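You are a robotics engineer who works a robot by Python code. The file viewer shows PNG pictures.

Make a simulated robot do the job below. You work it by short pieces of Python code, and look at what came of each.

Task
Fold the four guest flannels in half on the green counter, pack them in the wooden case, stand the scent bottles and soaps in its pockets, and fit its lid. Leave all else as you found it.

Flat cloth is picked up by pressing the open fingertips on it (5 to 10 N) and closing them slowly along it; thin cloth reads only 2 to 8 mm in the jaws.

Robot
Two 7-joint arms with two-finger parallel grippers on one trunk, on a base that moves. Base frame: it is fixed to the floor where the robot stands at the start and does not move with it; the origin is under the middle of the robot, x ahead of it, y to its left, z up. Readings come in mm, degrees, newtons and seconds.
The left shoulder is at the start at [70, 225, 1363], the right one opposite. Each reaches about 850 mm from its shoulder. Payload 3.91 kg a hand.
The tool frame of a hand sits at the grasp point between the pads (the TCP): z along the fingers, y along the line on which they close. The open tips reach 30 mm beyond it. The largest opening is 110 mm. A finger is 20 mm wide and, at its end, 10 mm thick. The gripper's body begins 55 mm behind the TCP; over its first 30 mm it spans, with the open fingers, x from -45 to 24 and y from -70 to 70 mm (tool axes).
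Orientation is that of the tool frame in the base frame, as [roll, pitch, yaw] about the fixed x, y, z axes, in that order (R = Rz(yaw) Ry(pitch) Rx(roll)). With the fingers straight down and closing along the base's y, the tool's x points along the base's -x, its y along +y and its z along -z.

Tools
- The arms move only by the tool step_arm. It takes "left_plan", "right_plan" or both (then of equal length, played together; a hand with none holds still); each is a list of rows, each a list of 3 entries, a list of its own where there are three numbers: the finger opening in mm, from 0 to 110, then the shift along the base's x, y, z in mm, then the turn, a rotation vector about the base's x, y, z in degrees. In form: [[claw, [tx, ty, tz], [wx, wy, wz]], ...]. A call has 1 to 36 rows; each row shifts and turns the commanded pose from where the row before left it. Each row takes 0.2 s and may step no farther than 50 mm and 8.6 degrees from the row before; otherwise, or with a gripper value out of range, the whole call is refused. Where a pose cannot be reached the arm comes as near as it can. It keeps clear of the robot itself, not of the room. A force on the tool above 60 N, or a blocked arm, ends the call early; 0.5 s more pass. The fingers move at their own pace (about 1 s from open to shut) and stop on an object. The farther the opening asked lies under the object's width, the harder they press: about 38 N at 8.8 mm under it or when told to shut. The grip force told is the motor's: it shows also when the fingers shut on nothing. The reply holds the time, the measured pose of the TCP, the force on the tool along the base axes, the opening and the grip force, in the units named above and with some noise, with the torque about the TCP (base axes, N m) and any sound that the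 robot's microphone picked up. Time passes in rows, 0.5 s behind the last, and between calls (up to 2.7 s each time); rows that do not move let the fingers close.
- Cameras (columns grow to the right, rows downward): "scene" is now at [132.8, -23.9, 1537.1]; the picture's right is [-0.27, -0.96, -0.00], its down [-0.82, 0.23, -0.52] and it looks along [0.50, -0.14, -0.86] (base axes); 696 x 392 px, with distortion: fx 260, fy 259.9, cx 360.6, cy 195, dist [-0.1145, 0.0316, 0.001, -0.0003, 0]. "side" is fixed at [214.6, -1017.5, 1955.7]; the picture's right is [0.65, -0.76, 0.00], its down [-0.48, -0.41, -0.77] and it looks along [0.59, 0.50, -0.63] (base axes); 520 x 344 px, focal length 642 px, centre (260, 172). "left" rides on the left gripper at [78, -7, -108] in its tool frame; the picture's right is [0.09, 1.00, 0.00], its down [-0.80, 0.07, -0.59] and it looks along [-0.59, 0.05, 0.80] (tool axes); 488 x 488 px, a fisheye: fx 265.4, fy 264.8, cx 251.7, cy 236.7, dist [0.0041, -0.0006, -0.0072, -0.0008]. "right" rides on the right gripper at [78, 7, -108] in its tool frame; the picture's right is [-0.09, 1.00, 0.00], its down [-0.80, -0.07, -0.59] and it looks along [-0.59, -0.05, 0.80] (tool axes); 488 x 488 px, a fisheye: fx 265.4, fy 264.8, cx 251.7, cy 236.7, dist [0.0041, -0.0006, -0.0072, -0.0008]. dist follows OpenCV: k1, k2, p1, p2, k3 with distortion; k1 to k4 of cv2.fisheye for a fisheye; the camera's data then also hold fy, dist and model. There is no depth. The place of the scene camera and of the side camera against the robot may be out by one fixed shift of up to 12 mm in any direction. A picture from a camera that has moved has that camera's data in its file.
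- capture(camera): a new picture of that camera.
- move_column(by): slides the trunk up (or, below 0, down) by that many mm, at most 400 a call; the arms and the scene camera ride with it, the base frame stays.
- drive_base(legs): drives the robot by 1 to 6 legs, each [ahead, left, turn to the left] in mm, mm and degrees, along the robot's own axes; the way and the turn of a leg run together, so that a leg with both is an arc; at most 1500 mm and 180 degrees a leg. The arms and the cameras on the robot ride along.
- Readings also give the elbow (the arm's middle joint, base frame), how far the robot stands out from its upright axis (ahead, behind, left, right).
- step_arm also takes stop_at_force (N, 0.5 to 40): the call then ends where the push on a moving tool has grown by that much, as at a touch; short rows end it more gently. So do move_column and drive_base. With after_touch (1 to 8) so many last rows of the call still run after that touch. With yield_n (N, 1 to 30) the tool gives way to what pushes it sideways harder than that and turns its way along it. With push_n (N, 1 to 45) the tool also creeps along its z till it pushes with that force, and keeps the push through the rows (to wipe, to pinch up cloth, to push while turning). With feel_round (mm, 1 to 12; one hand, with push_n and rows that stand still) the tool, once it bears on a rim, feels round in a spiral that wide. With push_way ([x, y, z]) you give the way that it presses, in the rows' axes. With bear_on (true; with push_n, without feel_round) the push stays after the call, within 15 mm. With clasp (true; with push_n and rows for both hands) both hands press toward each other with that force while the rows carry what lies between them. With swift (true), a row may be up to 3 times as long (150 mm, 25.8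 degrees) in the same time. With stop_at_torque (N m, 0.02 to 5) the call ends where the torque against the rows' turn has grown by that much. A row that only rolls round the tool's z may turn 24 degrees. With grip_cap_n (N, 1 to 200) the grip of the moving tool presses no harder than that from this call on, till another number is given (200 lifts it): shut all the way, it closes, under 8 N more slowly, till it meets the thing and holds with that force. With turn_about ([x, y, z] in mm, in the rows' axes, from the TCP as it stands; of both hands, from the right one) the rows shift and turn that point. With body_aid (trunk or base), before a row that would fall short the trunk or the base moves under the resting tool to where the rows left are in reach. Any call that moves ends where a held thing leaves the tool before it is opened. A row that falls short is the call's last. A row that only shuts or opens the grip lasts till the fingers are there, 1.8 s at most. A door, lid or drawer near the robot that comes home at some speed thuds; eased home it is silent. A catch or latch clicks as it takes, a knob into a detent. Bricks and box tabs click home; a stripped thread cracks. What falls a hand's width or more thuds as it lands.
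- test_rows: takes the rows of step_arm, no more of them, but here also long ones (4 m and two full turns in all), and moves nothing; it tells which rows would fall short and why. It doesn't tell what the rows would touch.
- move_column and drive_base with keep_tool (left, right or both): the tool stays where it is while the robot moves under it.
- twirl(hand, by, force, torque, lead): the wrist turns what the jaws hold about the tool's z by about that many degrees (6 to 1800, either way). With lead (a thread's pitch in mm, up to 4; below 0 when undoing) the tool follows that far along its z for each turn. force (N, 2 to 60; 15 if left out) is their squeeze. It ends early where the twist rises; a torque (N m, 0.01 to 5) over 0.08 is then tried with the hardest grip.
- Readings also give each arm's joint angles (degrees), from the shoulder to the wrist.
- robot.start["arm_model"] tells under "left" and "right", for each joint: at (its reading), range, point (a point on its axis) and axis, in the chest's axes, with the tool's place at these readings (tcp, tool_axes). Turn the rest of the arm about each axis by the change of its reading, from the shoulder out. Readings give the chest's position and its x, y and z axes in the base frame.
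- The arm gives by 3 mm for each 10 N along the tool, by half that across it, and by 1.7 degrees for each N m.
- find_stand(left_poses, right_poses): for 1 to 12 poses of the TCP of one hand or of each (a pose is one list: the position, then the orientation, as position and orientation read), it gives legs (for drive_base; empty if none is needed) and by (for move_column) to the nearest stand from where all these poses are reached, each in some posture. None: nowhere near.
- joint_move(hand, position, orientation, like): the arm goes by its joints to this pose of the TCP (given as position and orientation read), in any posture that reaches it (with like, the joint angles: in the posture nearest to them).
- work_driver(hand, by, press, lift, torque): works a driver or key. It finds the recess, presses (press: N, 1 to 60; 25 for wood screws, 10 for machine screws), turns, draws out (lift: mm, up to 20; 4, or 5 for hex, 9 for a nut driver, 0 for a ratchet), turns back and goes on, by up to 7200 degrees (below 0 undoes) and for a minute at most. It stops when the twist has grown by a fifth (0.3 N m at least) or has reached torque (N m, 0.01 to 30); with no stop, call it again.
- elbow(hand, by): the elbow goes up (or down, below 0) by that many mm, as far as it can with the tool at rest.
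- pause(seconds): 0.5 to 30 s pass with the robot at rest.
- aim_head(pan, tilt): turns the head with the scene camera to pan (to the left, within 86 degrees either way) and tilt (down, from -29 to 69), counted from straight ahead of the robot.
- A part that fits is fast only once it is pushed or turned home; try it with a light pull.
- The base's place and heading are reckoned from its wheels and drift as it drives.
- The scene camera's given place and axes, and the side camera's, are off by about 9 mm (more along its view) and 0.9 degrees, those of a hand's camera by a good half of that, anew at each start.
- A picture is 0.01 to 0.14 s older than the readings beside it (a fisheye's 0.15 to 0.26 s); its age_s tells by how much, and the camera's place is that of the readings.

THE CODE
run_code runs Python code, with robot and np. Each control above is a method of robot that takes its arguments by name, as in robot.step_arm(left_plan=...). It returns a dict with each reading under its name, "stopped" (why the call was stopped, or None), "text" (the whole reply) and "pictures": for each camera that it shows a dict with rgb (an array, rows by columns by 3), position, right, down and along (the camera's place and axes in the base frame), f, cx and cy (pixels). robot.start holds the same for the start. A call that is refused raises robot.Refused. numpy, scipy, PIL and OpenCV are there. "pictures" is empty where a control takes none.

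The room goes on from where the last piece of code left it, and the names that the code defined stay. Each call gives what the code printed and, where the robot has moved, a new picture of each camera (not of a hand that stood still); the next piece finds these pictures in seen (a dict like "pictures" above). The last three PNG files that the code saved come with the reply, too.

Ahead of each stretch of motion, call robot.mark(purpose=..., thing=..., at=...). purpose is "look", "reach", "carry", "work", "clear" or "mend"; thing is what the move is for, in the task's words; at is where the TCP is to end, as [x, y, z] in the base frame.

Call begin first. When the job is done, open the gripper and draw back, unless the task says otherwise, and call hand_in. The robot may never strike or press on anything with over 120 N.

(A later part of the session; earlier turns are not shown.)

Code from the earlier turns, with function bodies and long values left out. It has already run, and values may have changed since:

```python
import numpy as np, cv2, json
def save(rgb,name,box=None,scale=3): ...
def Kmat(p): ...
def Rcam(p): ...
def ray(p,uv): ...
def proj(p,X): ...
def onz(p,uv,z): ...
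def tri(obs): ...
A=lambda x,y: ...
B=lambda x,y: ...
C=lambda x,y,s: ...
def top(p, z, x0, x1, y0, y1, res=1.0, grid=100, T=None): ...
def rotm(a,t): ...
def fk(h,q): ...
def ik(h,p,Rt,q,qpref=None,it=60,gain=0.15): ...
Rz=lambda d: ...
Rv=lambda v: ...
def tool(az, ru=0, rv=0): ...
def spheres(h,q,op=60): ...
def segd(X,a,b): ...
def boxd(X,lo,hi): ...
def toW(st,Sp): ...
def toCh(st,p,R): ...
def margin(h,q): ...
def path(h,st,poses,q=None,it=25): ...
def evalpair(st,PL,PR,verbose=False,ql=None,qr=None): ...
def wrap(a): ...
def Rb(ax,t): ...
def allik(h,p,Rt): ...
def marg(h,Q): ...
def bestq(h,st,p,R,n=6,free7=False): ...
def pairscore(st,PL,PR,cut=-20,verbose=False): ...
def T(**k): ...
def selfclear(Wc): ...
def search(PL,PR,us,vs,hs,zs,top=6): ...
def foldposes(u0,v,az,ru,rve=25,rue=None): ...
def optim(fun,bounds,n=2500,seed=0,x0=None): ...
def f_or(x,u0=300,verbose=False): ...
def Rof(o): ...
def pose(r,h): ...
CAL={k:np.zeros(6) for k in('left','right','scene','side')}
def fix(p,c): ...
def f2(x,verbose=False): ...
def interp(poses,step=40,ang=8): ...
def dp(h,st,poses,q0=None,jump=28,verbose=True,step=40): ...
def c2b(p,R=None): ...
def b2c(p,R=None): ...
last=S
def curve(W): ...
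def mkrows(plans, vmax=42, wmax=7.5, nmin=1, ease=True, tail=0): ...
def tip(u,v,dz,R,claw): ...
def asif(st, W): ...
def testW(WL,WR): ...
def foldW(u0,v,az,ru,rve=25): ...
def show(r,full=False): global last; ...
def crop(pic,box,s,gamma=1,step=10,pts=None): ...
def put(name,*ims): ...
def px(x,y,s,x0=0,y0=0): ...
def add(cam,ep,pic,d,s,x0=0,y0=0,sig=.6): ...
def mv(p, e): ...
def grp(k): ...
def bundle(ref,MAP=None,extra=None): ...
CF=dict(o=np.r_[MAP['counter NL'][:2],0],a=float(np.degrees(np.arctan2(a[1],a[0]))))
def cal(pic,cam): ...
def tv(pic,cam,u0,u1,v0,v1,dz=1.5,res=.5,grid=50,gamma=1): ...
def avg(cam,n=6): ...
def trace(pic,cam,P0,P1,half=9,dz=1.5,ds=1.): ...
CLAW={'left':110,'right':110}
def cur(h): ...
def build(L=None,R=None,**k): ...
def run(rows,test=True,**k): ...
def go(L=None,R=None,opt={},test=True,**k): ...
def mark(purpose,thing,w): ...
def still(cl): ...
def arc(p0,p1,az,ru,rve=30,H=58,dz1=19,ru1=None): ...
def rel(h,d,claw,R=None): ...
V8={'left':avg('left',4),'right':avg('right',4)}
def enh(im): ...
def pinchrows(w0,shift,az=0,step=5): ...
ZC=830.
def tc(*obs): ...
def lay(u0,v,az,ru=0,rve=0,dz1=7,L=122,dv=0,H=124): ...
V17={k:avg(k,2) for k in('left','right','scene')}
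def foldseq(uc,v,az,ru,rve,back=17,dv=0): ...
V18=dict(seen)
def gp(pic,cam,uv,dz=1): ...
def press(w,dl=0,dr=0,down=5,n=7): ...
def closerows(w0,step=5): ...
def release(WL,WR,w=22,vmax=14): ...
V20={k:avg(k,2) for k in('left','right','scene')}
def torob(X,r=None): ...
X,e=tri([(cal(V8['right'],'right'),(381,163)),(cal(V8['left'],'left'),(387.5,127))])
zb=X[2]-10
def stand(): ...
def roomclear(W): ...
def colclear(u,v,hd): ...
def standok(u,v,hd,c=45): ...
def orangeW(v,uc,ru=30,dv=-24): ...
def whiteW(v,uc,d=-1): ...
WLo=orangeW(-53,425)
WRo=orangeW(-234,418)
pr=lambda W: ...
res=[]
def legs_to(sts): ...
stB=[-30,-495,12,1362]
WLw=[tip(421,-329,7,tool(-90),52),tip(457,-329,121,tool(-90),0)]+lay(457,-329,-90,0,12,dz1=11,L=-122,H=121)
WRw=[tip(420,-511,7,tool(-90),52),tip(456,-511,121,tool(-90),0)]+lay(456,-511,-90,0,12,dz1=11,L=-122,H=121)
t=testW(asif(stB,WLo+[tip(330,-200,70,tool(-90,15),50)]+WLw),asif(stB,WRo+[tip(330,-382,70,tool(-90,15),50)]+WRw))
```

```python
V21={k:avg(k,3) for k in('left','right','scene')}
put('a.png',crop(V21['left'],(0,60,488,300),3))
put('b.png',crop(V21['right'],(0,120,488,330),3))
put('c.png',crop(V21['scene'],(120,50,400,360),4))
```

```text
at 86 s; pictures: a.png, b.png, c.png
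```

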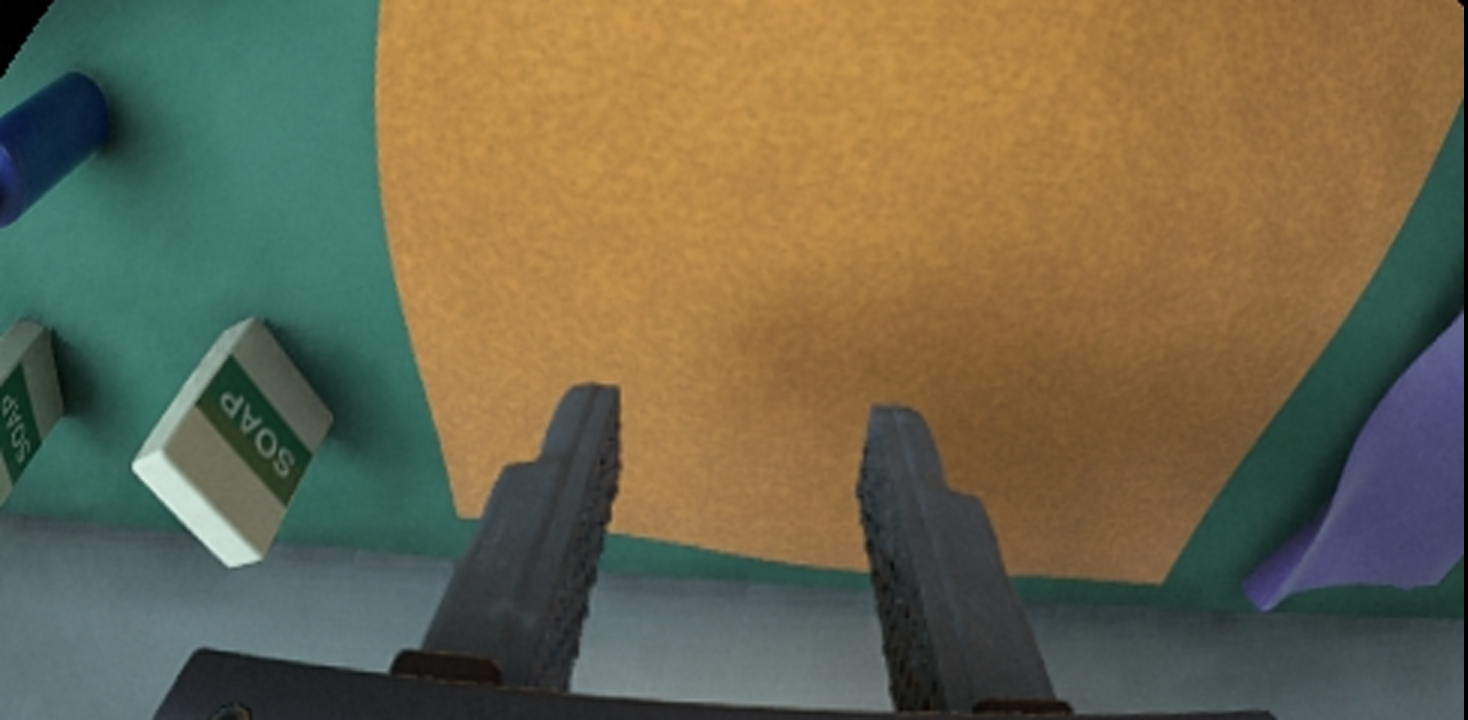

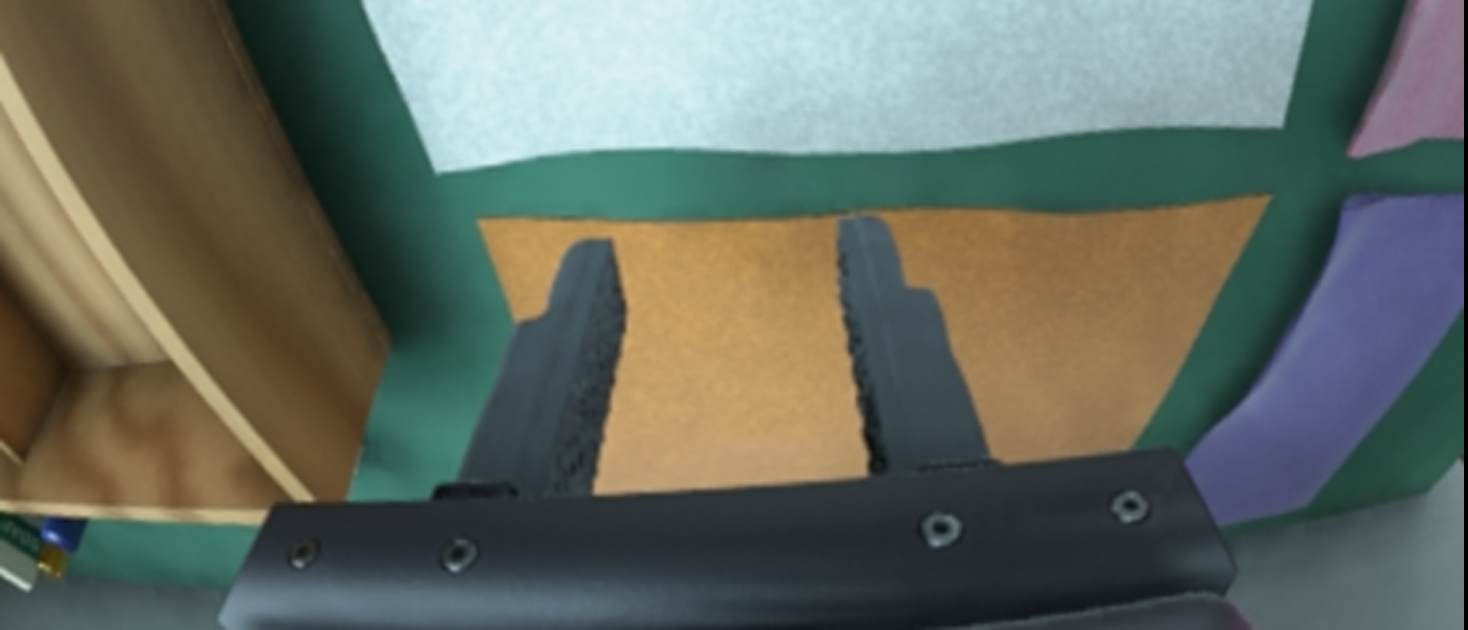

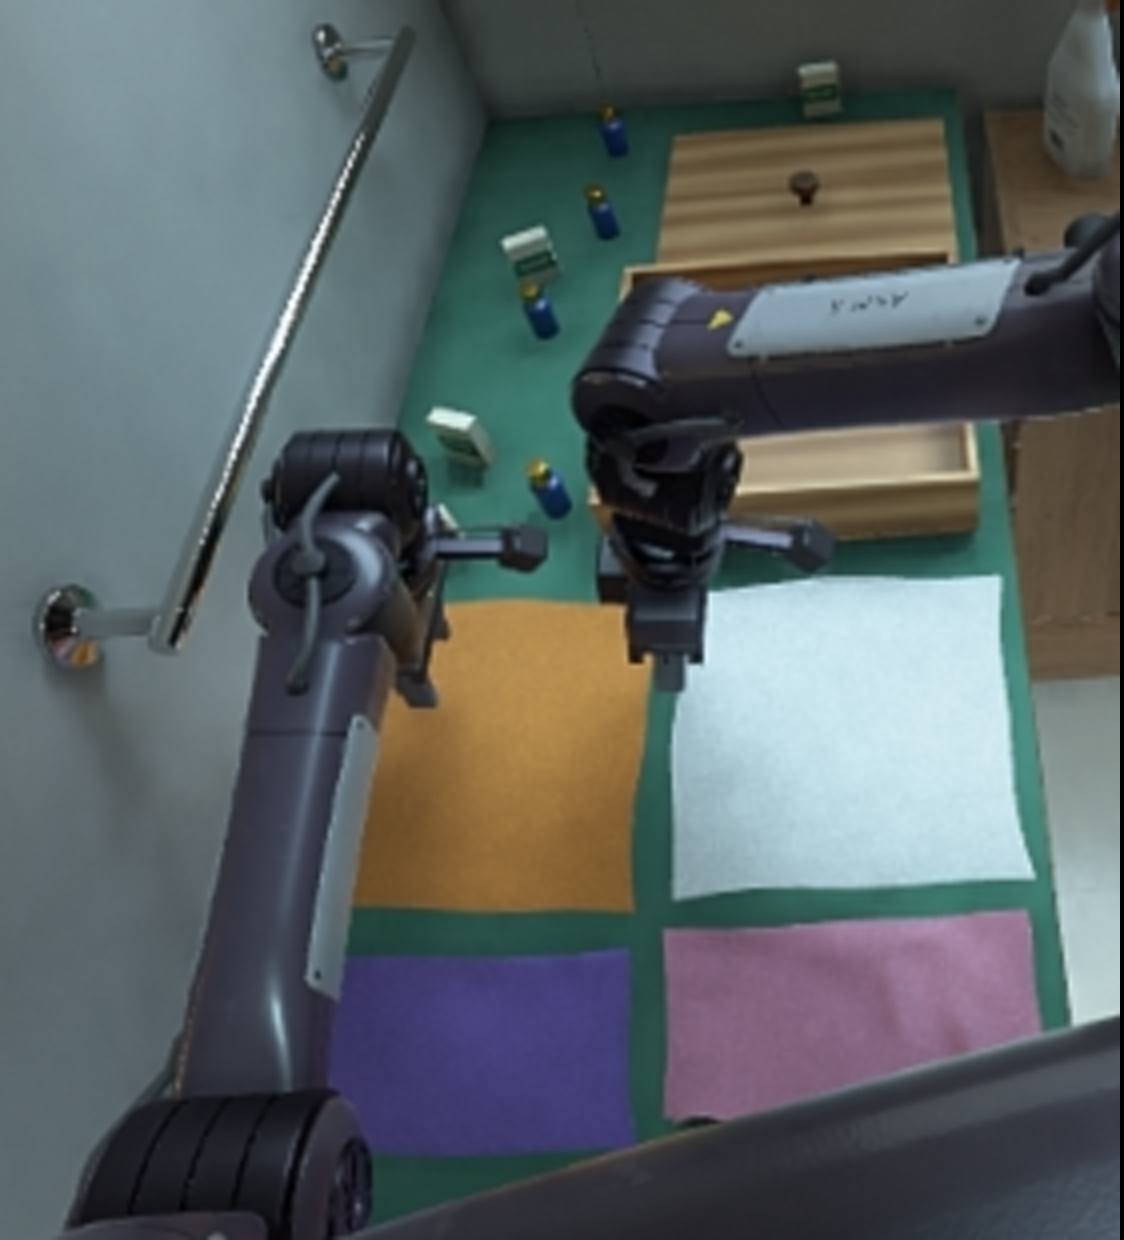

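```python
add('left',1,V17['left'],{'purple FR':(502,104),'purple NR':(1394,221),'orange NR':(416,121),'white NL':(375,20),'orange FL':(104,596)},3,0,80)
add('right',1,V18['right'],{'purple FR':(62.5,183),'purple NR':(432.5,147)},1,sig=1)
add('right',1,V20['right'],{'white NL':(191,140),'orange NR':(207,167),'orange FR':(3,202)},1,sig=1)
add('left',2,V21['left'],{'orange FL':(457,517),'orange NL':(1162,583)},3,0,60)
add('right',2,V21['right'],{'white FL':(437,174),'white NL':(1283,128),'orange FR':(478,218),'orange NR':(1273,195)},3,0,120)
add('scene',2,V21['scene'],{'white NL':(674,900),'white NR':(1035,879),'white FR':(1001,576),'orange NR':(634,912),'counter FR':(957,90),'counter FL':(489,121),'lid FL':(673,135),'lid FR':(943,120),'knob':(804,181),'case FL top':(623,267),'case NR top':(978,479),'b1 top':(537,467),'b3 top':(594,191),'b4top':(608,110),'s2 top':(453,418),'s3 top':(526,237),'s4 top':(818,66),'rail near':(164,645)},4,120,50)
CF1=dict(CF)
c,e,g,MAP=bundle(2,extra=lambda c,e,g,X:[(g['cloth']-831.3)/.4]);CAL.update(c)
a=MAP['counter FR']-MAP['counter NR']
CF=dict(o=np.r_[MAP['counter NL'][:2],0],a=float(np.degrees(np.arctan2(a[1],a[0]))));print(CF)
MC={k:b2c(v) for k,v in MAP.items()}
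for k,v in MC.items():print(k,v)
print(gp(V21['left'],'left',[px(457,517,3,0,60),px(1162,583,3,0,60)]),gp(V21['right'],'right',[px(478,218,3,0,120),px(1273,195,3,0,120)]))
```

```text
rms 0.57
{'left': [3.54, -2.25, 8.94, -0.02, -0.18, 0.03], 'right': [3.83, -2.72, -8.49, -0.19, 0.67, 0.34], 'scene': [0.53, -1.89, -14.83, 0.46, -0.11, 0.47], 'side': [-6.63, -11.05, 6.47, -0.13, -0.06, -0.08]} {2: [0.0, 0.0, 0.0], 0: [-3.51, 2.74, 0.2], 1: [-1.78, -1.22, 0.01]} {'cloth': np.float64(830.8406750653965), 'counter': np.float64(828.872967459564), 'rim': np.float64(903.4900130683608), 'lid': np.float64(840.4537443491915)}
{'o': array([584.3, 103.7,   0. ]), 'a': -8.457067425280256}
b1 top [ 641.3 -171.2  887.5]
b2 top [ 858.  -129.5  888.1]
b3 top [ 998.3 -173.5  886.5]
b4top [1138.9 -168.6  888.2]
case FL top [ 858.3 -226.6  903.5]
case FR top [ 857.1 -529.8  903.5]
case NL top [ 589.4 -226.3  903.5]
case NR top [ 590.3 -530.5  903.5]
counter FL [1231.1   -0.8  828.9]
counter FR [1229.1 -558.2  828.9]
counter NL [  0.    0.  828.7]
counter NR [  -1.  -558.2  828.9]
knob [1013.  -385.   869.4]
lid FL [1152.8 -231.2  840.5]
lid FR [1151.3 -536.6  840.5]
orange FL [549.9 -22.4 830.9]
orange FR [ 538.5 -275.   830.8]
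orange NL [301.2 -15.7 830.8]
orange NR [ 289.7 -266.6  830.7]
pink FL [ 274.  -298.2  831.1]
pink FR [ 260.5 -550.5  830.8]
pink NL [  24.7 -289.   830.7]
pink NR [  12.2 -540.8  830.8]
purple FL [265.9 -19.2 830.9]
purple FR [ 266.9 -269.8  830.7]
purple NL [ 17.9 -20.9 830.8]
purple NR [  18.8 -273.   830.7]
rail near [ 383.7  -63.6 1077.1]
s1 top [597.7 -81.2 889.6]
s2 top [704.1 -85.7 886.2]
s3 top [ 933.8 -112.8  888.4]
s4 top [1196.1 -398.9  887.1]
white FL [ 545.5 -292.8  830.9]
white FR [ 544.  -545.9  830.8]
white NL [ 296.5 -293.4  830.7]
white NR [ 294.2 -546.   830.8]
[[550.3 -21.9]
 [301.6 -16.3]] [[ 538.3 -275.4]
 [ 290.  -267. ]]
at 86 s; pictures: none, as the robot has not moved
```

```python
_tool=tool
def tool(az,ru=0,rv=0):return Rz(az+90)@_tool(-90,ru,rv)
Ro=tool(-92.6,28)
WL=[tip(432,-66,32,tool(-92,24),52),tip(424,-52,6,Ro,52)];WR=[tip(426,-248,32,tool(-92,24),52),tip(415.7,-234,6,Ro,52)]
mark('reach','orange flannel',WL[-1])
r=go(WL,WR,vmax=25,tail=1)
def clear_now():
    st=stand()
    return {h:np.round(roomclear(toW(st,spheres(h,np.array(last[h+'_joint angles']),CLAW[h])))).tolist() for h in('left','right')}
print(clear_now())
r=press(52,0,0,down=4)
```

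```text
rows 6
t 87.1 stopped None base [478.3, -379.3, 3.5] chest z 1361.5
left tip(c) [423.6 -51.8 840.8] z-axis [0.02, 0.47, -0.88] az -92.6 F [1.6, 0.9, -0.8] w 51.1 g 0.0 q [16, 23, -27, 77, 7, -85, 90] elb [  61. -131. 1098.]
right tip(c) [ 415.1 -234.5  841.2] z-axis [0.02, 0.47, -0.88] az -92.7 F [0.2, -0.2, -0.4] w 51.1 g 0.1 q [65, 0, -106, 60, -36, -6, 70] elb [ 344. -624. 1230.]
  > left joints allow a turn about the tool's z of: [360.0, -160.0]
  > right joints allow a turn about the tool's z of: [170.0, -280.0]
{'left': [56.0, 43.0, 748.0, 79.0], 'right': [238.0, 204.0, 757.0, 79.0]}
t 88.5 stopped None base [478.3, -379.3, 3.5] chest z 1361.5
left tip(c) [423.6 -51.7 836. ] z-axis [0.02, 0.47, -0.88] az -92.6 F [-2.2, 2.1, 6.9] w 51.0 g 0.1 q [17, 22, -28, 75, 7, -84, 90] elb [  64. -133. 1098.]
right tip(c) [ 416.1 -234.3  836.2] z-axis [0.02, 0.47, -0.88] az -92.7 F [0.7, -3.1, 8.2] w 51.1 g 0.1 q [64, -1, -106, 58, -36, -5, 70] elb [ 342. -620. 1227.]
  > left joints allow a turn about the tool's z of: [360.0, -160.0]
  > right joints allow a turn about the tool's z of: [170.0, -280.0]
at 89 s; pictures: scene, right, left, side
```

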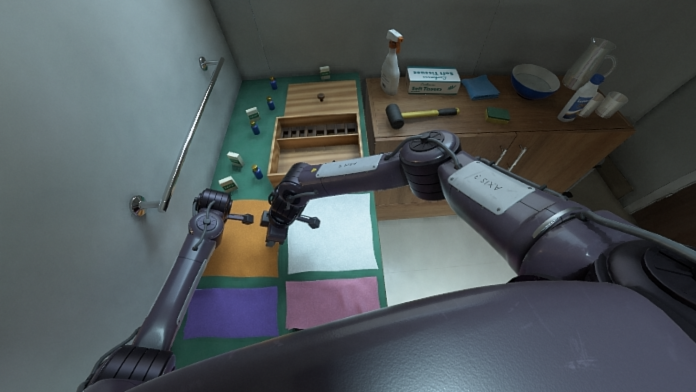

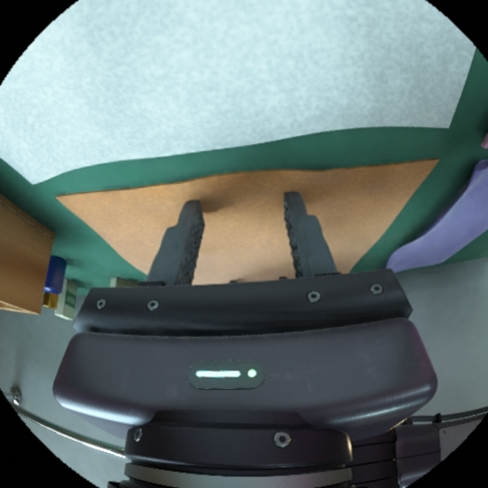

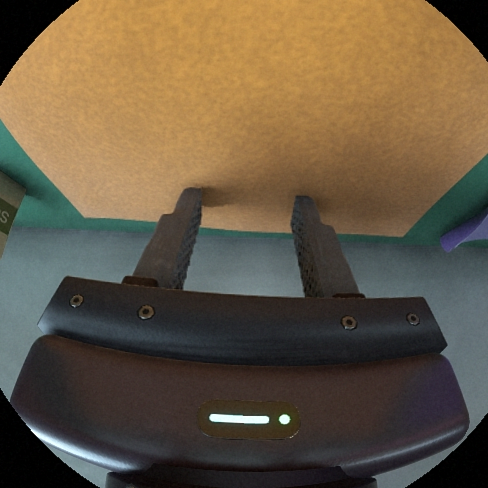

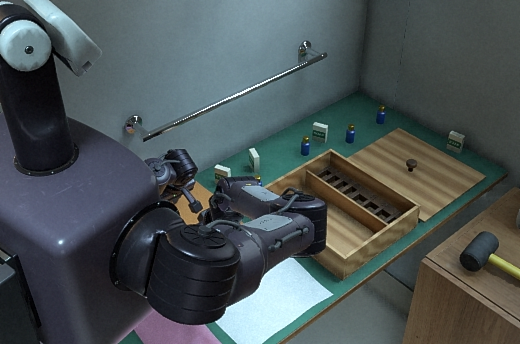

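```python
r=run(dict(left_plan=closerows(52,4),right_plan=closerows(52,4)),test=False,push_n=7,push_way=[0,0,-1])
def simclear(h,W,verbose=True,st=None):
    st=st or stand();q=np.array(last[h+'_joint angles']);out=[]
    for p,R in interp([cur(h)[:2]]+pr(W),25,5):
        q,e,a=ik(h,*toCh(st,p,R),q,it=12,gain=.02)
        out.append(np.r_[roomclear(toW(st,spheres(h,q))),e])
    out=np.array(out);print(h,'wall,rail,back,counter',out[:,:4].min(0).round(),'err',out[:,4].max().round(),'q',q.round())
    return out
Ro2=tool(-91,31)
WL=[tip(430,-66,55,Ro,0),tip(440,-77,121,Ro2,0)];WR=[tip(424,-248,55,Ro,0),tip(437,-259.3,121,Ro2,0)]
WL2=lay(440,-77,-90,31,12,dz1=11,L=-122,H=121);WR2=lay(438,-259.3,-90,31,12,dz1=11,L=-120,H=121)
o=simclear('left',WL+WL2);print(o[:,1].round());print(T(**build(WL+WL2,WR+WR2,vmax=25)))
```

```text
t 94.3 stopped None base [478.4, -379.3, 3.5] chest z 1361.5
left tip(c) [426.2 -52.8 836. ] z-axis [0.03, 0.47, -0.88] az -92.3 F [3.8, -0.5, 5.8] w 2.6 g 37.1 q [16, 22, -28, 76, 8, -84, 90] elb [  63. -133. 1097.]
right tip(c) [ 417.3 -233.1  836.7] z-axis [0.03, 0.47, -0.88] az -92.6 F [2.2, -1.9, 7.2] w 2.8 g 38.3 q [64, 0, -106, 59, -36, -5, 69] elb [ 342. -621. 1227.]
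  > left joints allow a turn about the tool's z of: [360.0, -160.0]
  > right joints allow a turn about the tool's z of: [170.0, -280.0]
left wall,rail,back,counter [ 27.  16. 722.  69.] err 0.0 q [ -5.  39. -34. 102.  20. -78.  97.]
[ 44.  42.  43.  42.  36.  23.  16.  21.  25.  31.  42.  53.  64.  76.  89. 103.]
every row is in reach
at 94 s; pictures: scene, right, left, side
```

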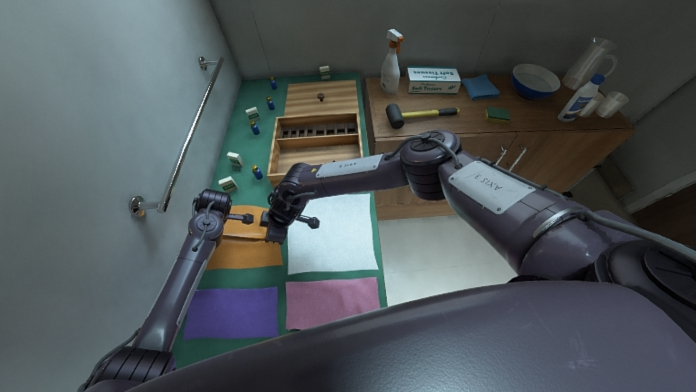

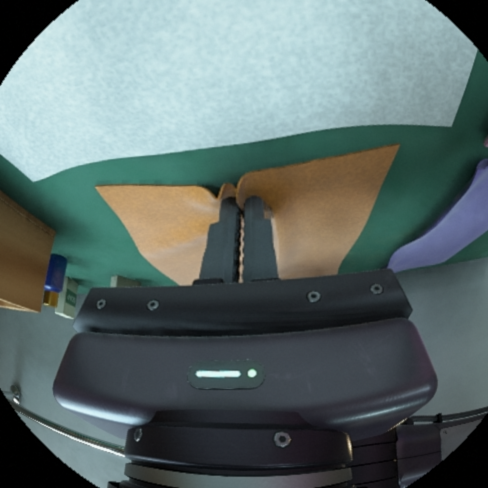

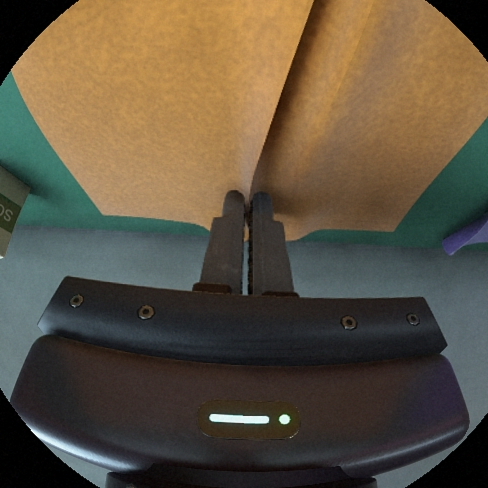

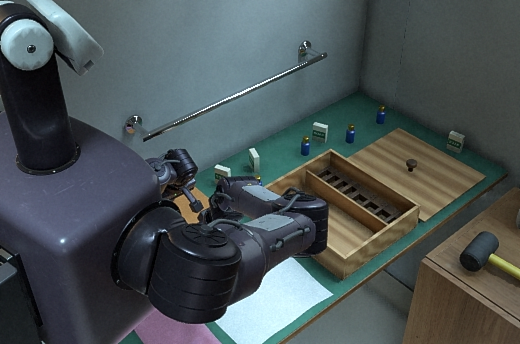

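```python
V22={k:avg(k,2) for k in('left','right','scene')}
print(gp(V22['left'],'left',[(104,215),(393,232)]),gp(V22['right'],'right',[(95,186),(400,144)]))
put('a.png',enh(crop(V22['right'],(170,130,330,290),6)),enh(crop(V22['left'],(170,0,400,260),3.6)))
put('b.png',crop(V22['scene'],(190,190,310,290),9))
```

```text
[[531.7 -26.4]
 [319.5 -25.7]] [[ 502.6 -273.2]
 [ 327.1 -278.4]]
at 94 s; pictures: a.png, b.png
```

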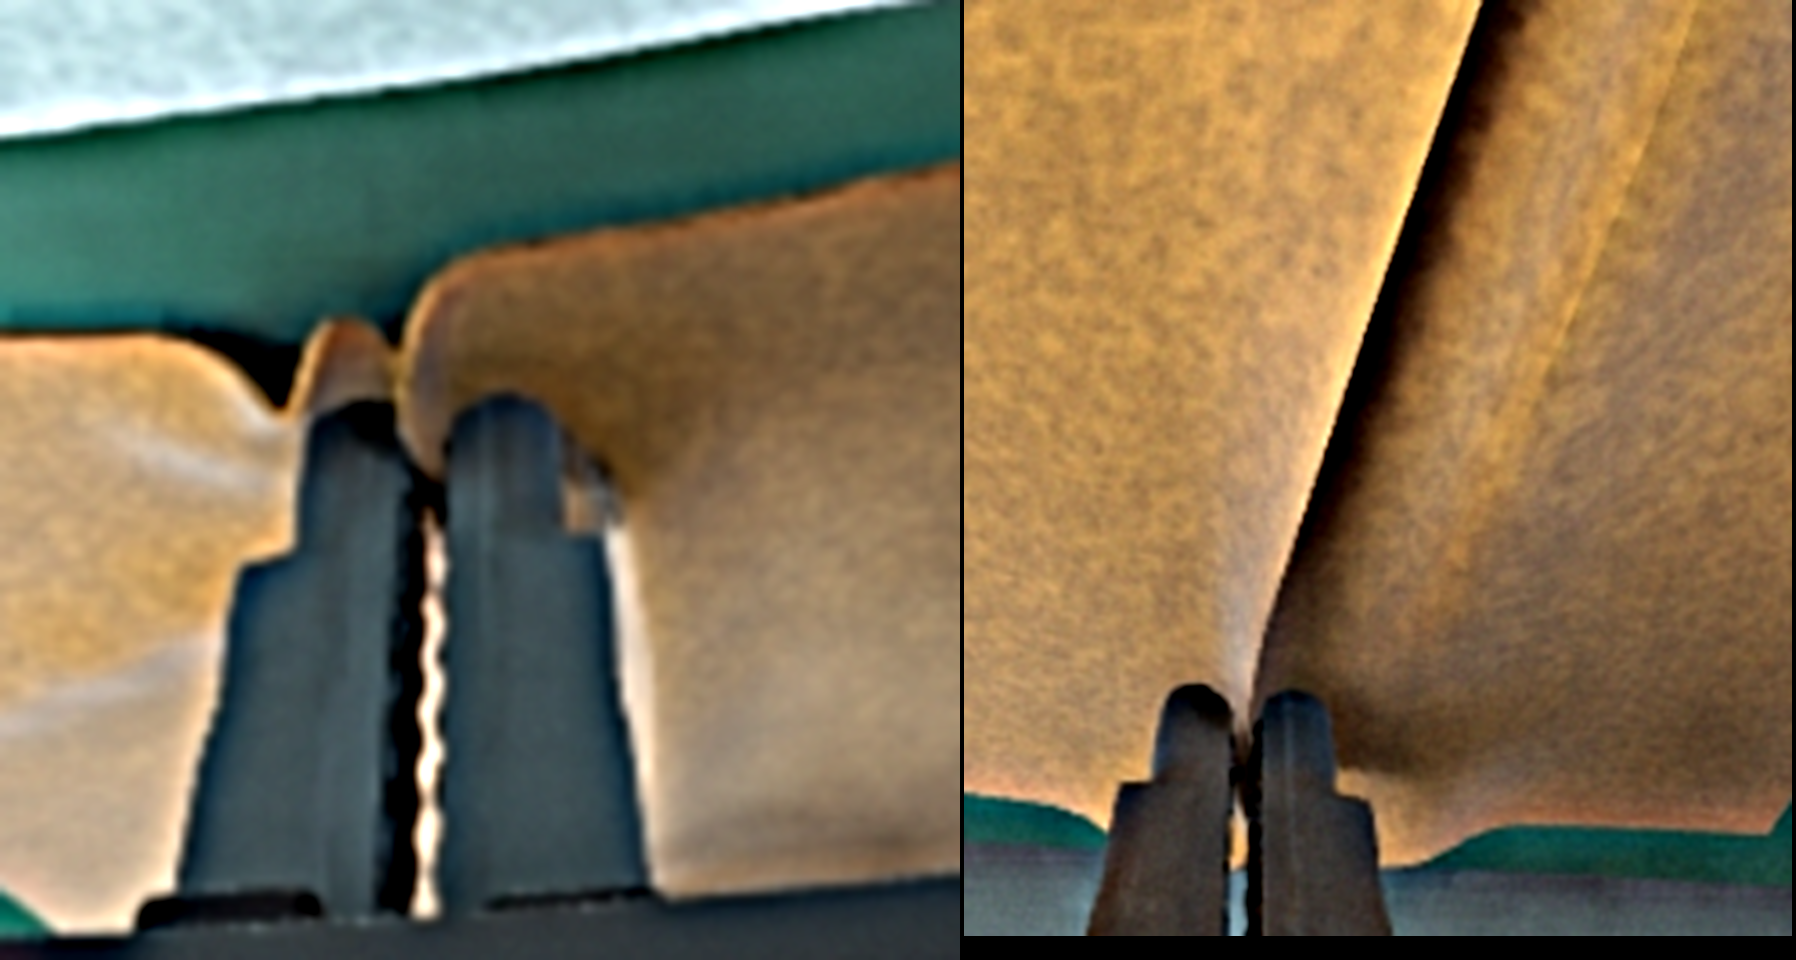

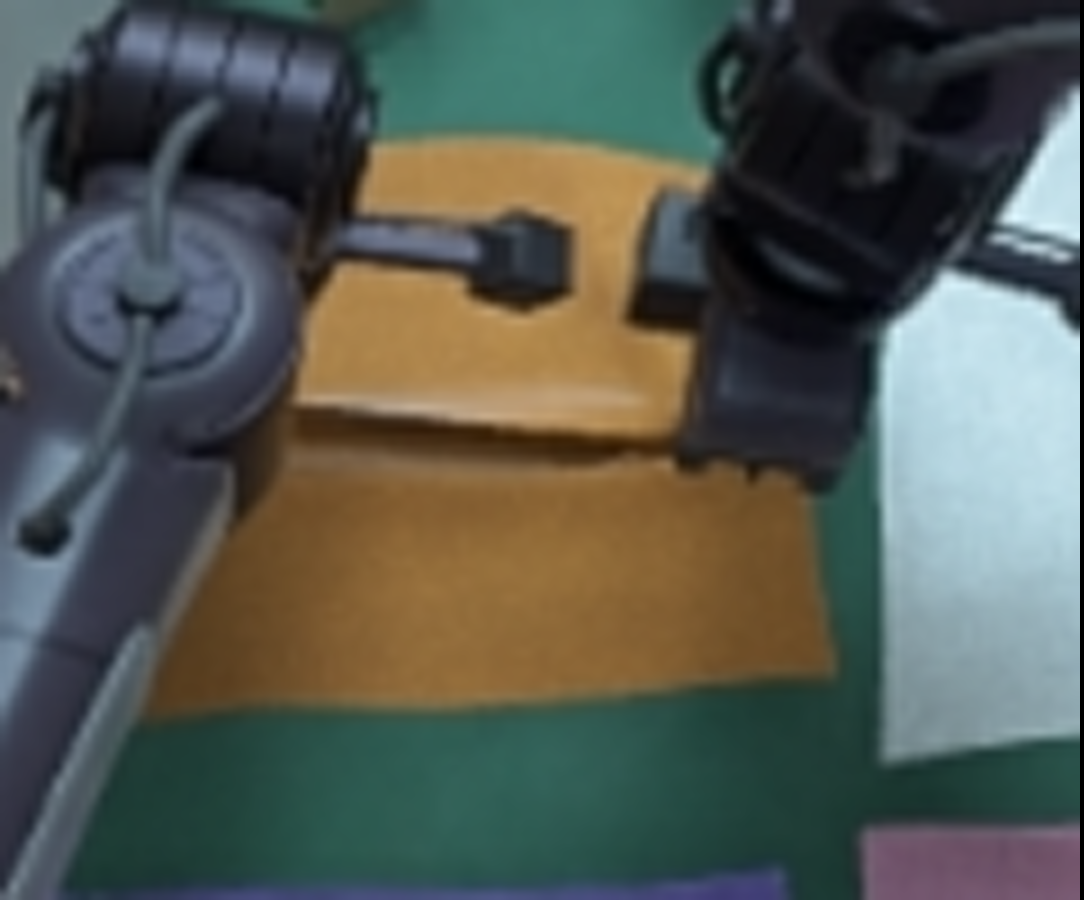

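```python
WL=[tip(432,-67,55,Ro,0),tip(441,-88,121,Ro2,0)];WR=[tip(425,-247.5,55,Ro,0),tip(438,-268.6,121,Ro2,0)]
simclear('left',WL)
mark('work','orange flannel',WL[-1])
r=go(WL,WR,vmax=20,tail=2,opt={});print(clear_now())
V23={k:avg(k,1) for k in('left','right','scene')}
put('b.png',crop(V23['scene'],(170,170,330,290),7),crop(V23['right'],(170,30,330,260),3.6))
```

```text
left wall,rail,back,counter [ 53.  26. 721.  70.] err 0.0 q [  25.   24.  -33.   87.    9. -103.   91.]
rows 10
t 96.4 stopped None base [478.3, -379.3, 3.5] chest z 1361.2
left tip(c) [438.7 -87.4 953. ] z-axis [0.0, 0.51, -0.86] az -91.4 F [1.5, -3.3, -0.8] w 2.3 g 36.0 q [22, 25, -32, 90, 9, -104, 91] elb [  85. -116. 1113.]
right tip(c) [ 436.2 -269.3  952.9] z-axis [0.01, 0.51, -0.86] az -91.0 F [-0.3, 1.6, -0.8] w 2.6 g 37.9 q [75, 14, -99, 81, -45, -5, 74] elb [ 375. -692. 1283.]
  > left joints allow a turn about the tool's z of: [80.0, -130.0]
  > right joints allow a turn about the tool's z of: [150.0, -280.0]
{'left': [63.0, 29.0, 733.0, 185.0], 'right': [279.0, 208.0, 736.0, 185.0]}
at 97 s; pictures: scene, right, left, side, b.png
```

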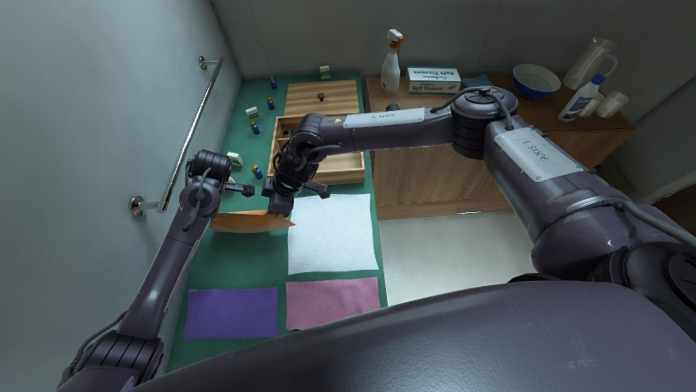

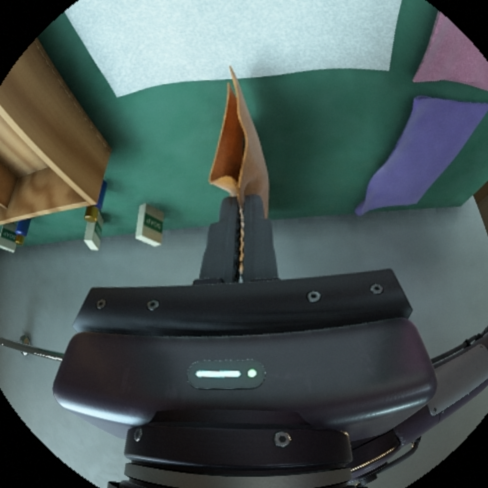

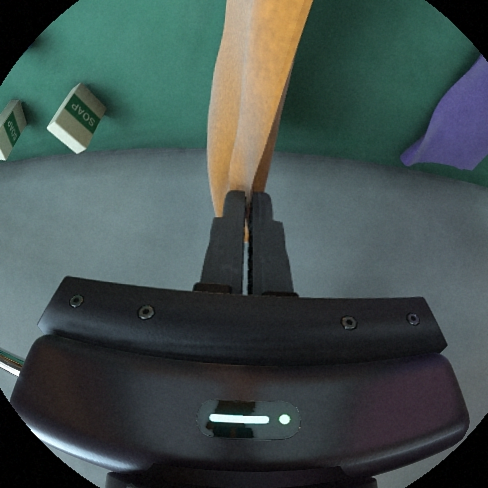

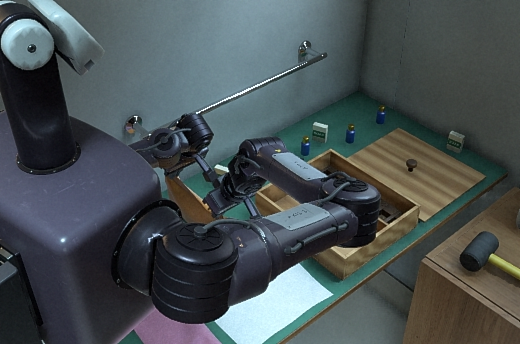

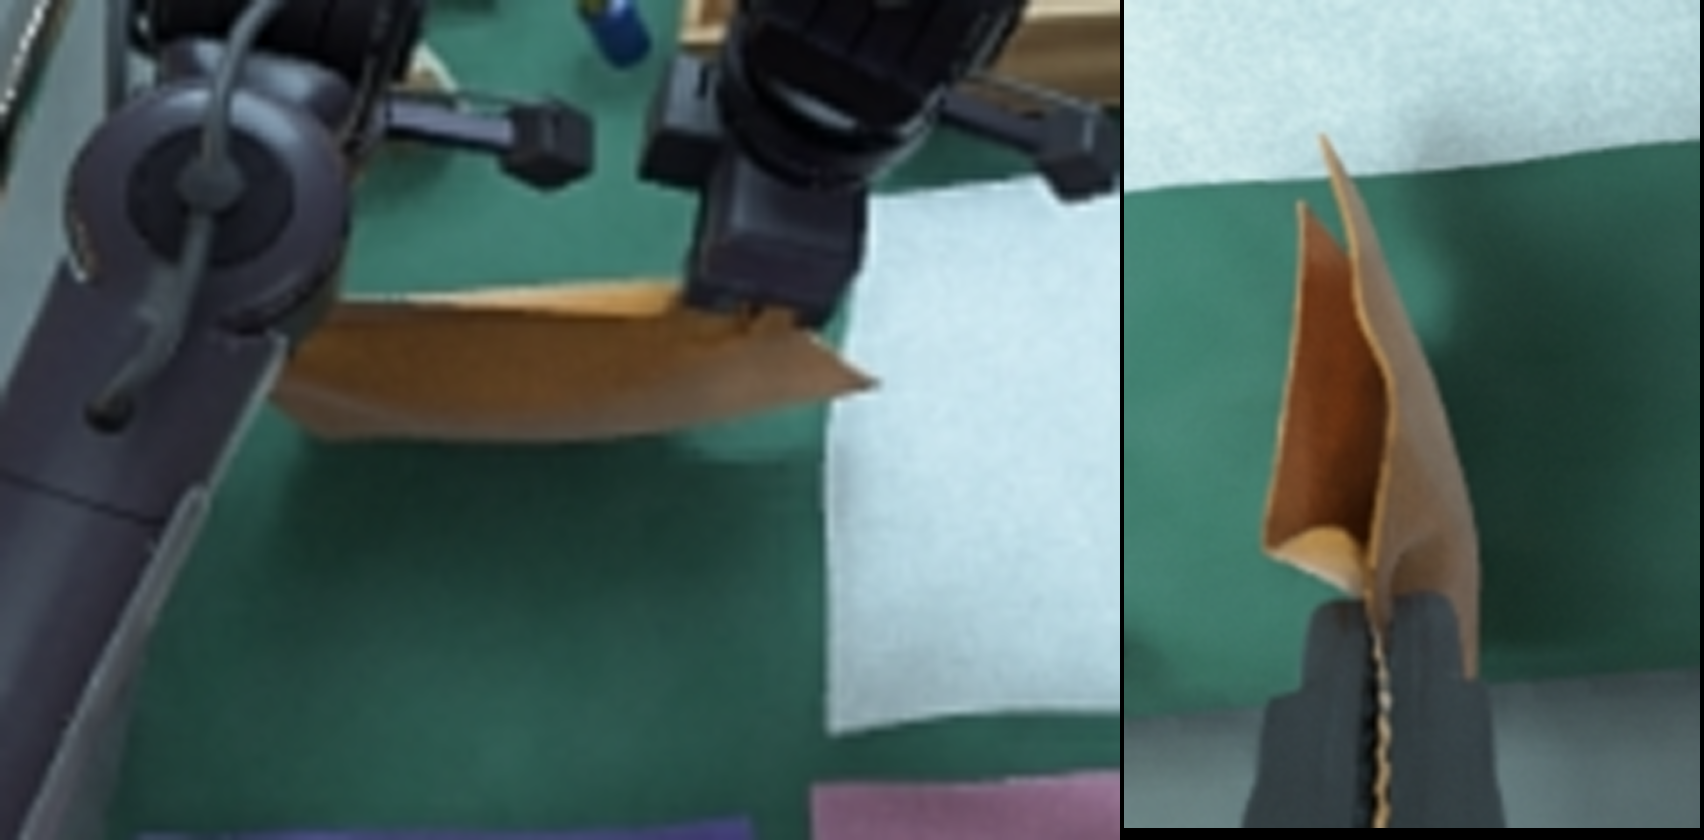

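```python
def lay2(u0,v0,L,dv,az,ru,ru1,rve,H=121,dz1=11):
    return [tip(u0+L*f,v0+dv*g,dz,tool(az,ru+(ru1-ru)*f,rve*f),0) for f,g,dz in((.17,.55,H-17),(.4,.9,H-43),(.65,1,H-74),(.88,1,dz1+12),(1,1,dz1))]
WL=lay2(440,-88,-124,19,-90,31,27,8);WR=lay2(437,-269,-121,19,-90,31,27,8)
simclear('left',WL)
mark('work','orange flannel',WL[-1])
r=go(WL,WR,vmax=20,tail=1);print(clear_now())
```

```text
left wall,rail,back,counter [ 56.  24. 722.  76.] err 0.0 q [ -8.  32. -22. 101.  16. -80.  90.]
rows 11
t 99.5 stopped None base [478.3, -379.3, 3.5] chest z 1362.1
left tip(c) [316.2 -68.8 845.8] z-axis [0.14, 0.45, -0.88] az -89.8 F [1.6, -1.1, 0.3] w 2.2 g 35.5 q [-10, 33, -22, 103, 16, -80, 91] elb [ -65. -109. 1106.]
right tip(c) [ 315.7 -249.6  845.5] z-axis [0.13, 0.45, -0.88] az -89.7 F [1.0, 1.4, 1.1] w 2.6 g 38.1 q [62, 5, -109, 83, -33, -29, 76] elb [ 342. -649. 1216.]
  > left joints allow a turn about the tool's z of: [360.0, -160.0]
  > right joints allow a turn about the tool's z of: [200.0, -290.0]
{'left': [60.0, 96.0, 869.0, 79.0], 'right': [250.0, 218.0, 846.0, 79.0]}
at 100 s; pictures: scene, right, left, side
```

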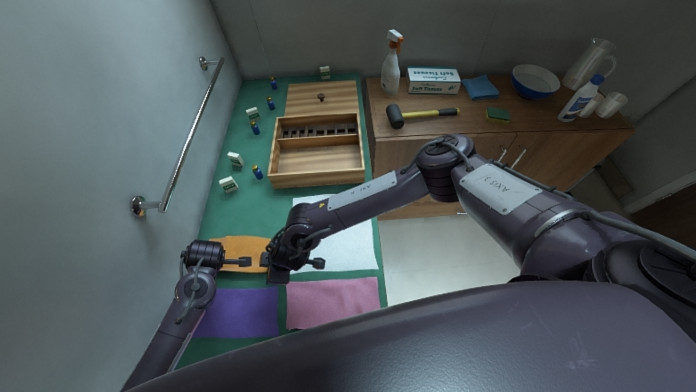

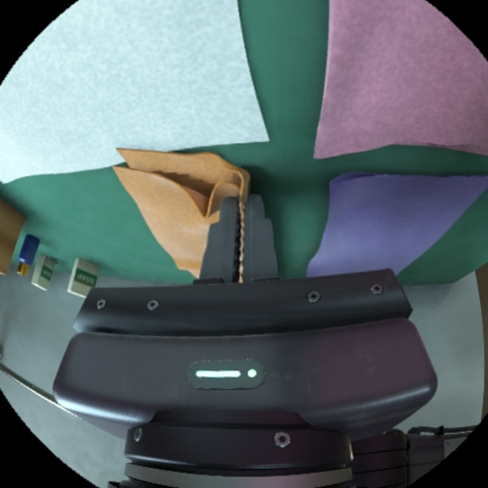

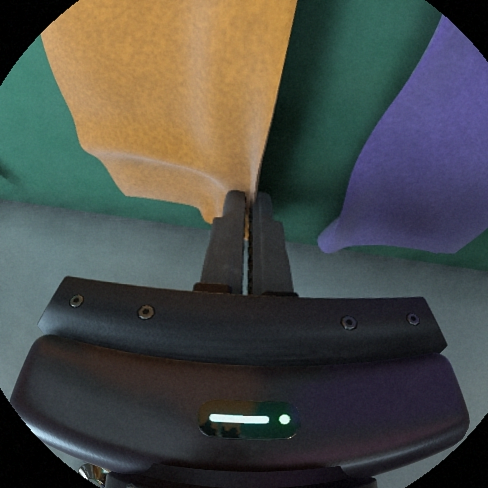

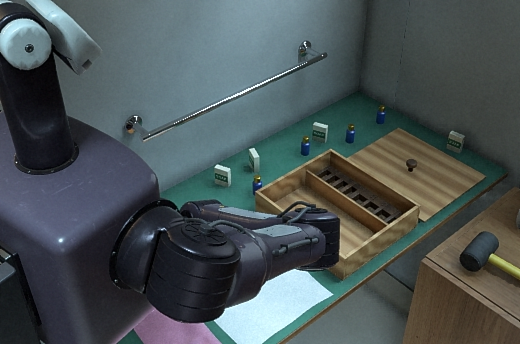

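```python
WL=[tip(313,-69,12,tool(-90,27,6),24),tip(303,-72,22,tool(-90,26,3),32),tip(310,-105,58,tool(-90,20,0),44)]
WR=[tip(313,-250,12,tool(-90,27,6),24),tip(303,-253,22,tool(-90,26,3),32),tip(310,-287,58,tool(-90,20,0),44)]
mark('clear','orange flannel',WL[-1])
r=release(WL,WR)
V24={k:avg(k,2) for k in('left','right','scene')}
put('a.png',enh(tv(V24['left'],'left',240,460,-290,10,dz=2,res=.4,grid=20)),enh(tv(V24['right'],'right',240,460,-330,-100,dz=2,res=.4,grid=20)))
put('b.png',crop(V24['scene'],(180,210,320,300),9))
```

```text
t 102.1 stopped None base [478.3, -379.3, 3.5] chest z 1360.7
left tip(c) [ 309.6 -104.2  890.9] z-axis [-0.0, 0.35, -0.94] az -90.0 F [1.0, -0.3, -0.3] w 42.2 g 0.1 q [-7, 25, -16, 109, 14, -97, 85] elb [ -49. -139. 1087.]
right tip(c) [ 309.8 -287.5  891.7] z-axis [0.0, 0.34, -0.94] az -90.0 F [-1.0, -0.5, -0.5] w 42.6 g 0.0 q [68, 8, -103, 90, -52, -22, 86] elb [ 360. -662. 1246.]
  > left joints allow a turn about the tool's z of: [80.0, -130.0]
  > right joints allow a turn about the tool's z of: [150.0, -290.0]
at 102 s; pictures: scene, right, left, side, a.png, b.png
```

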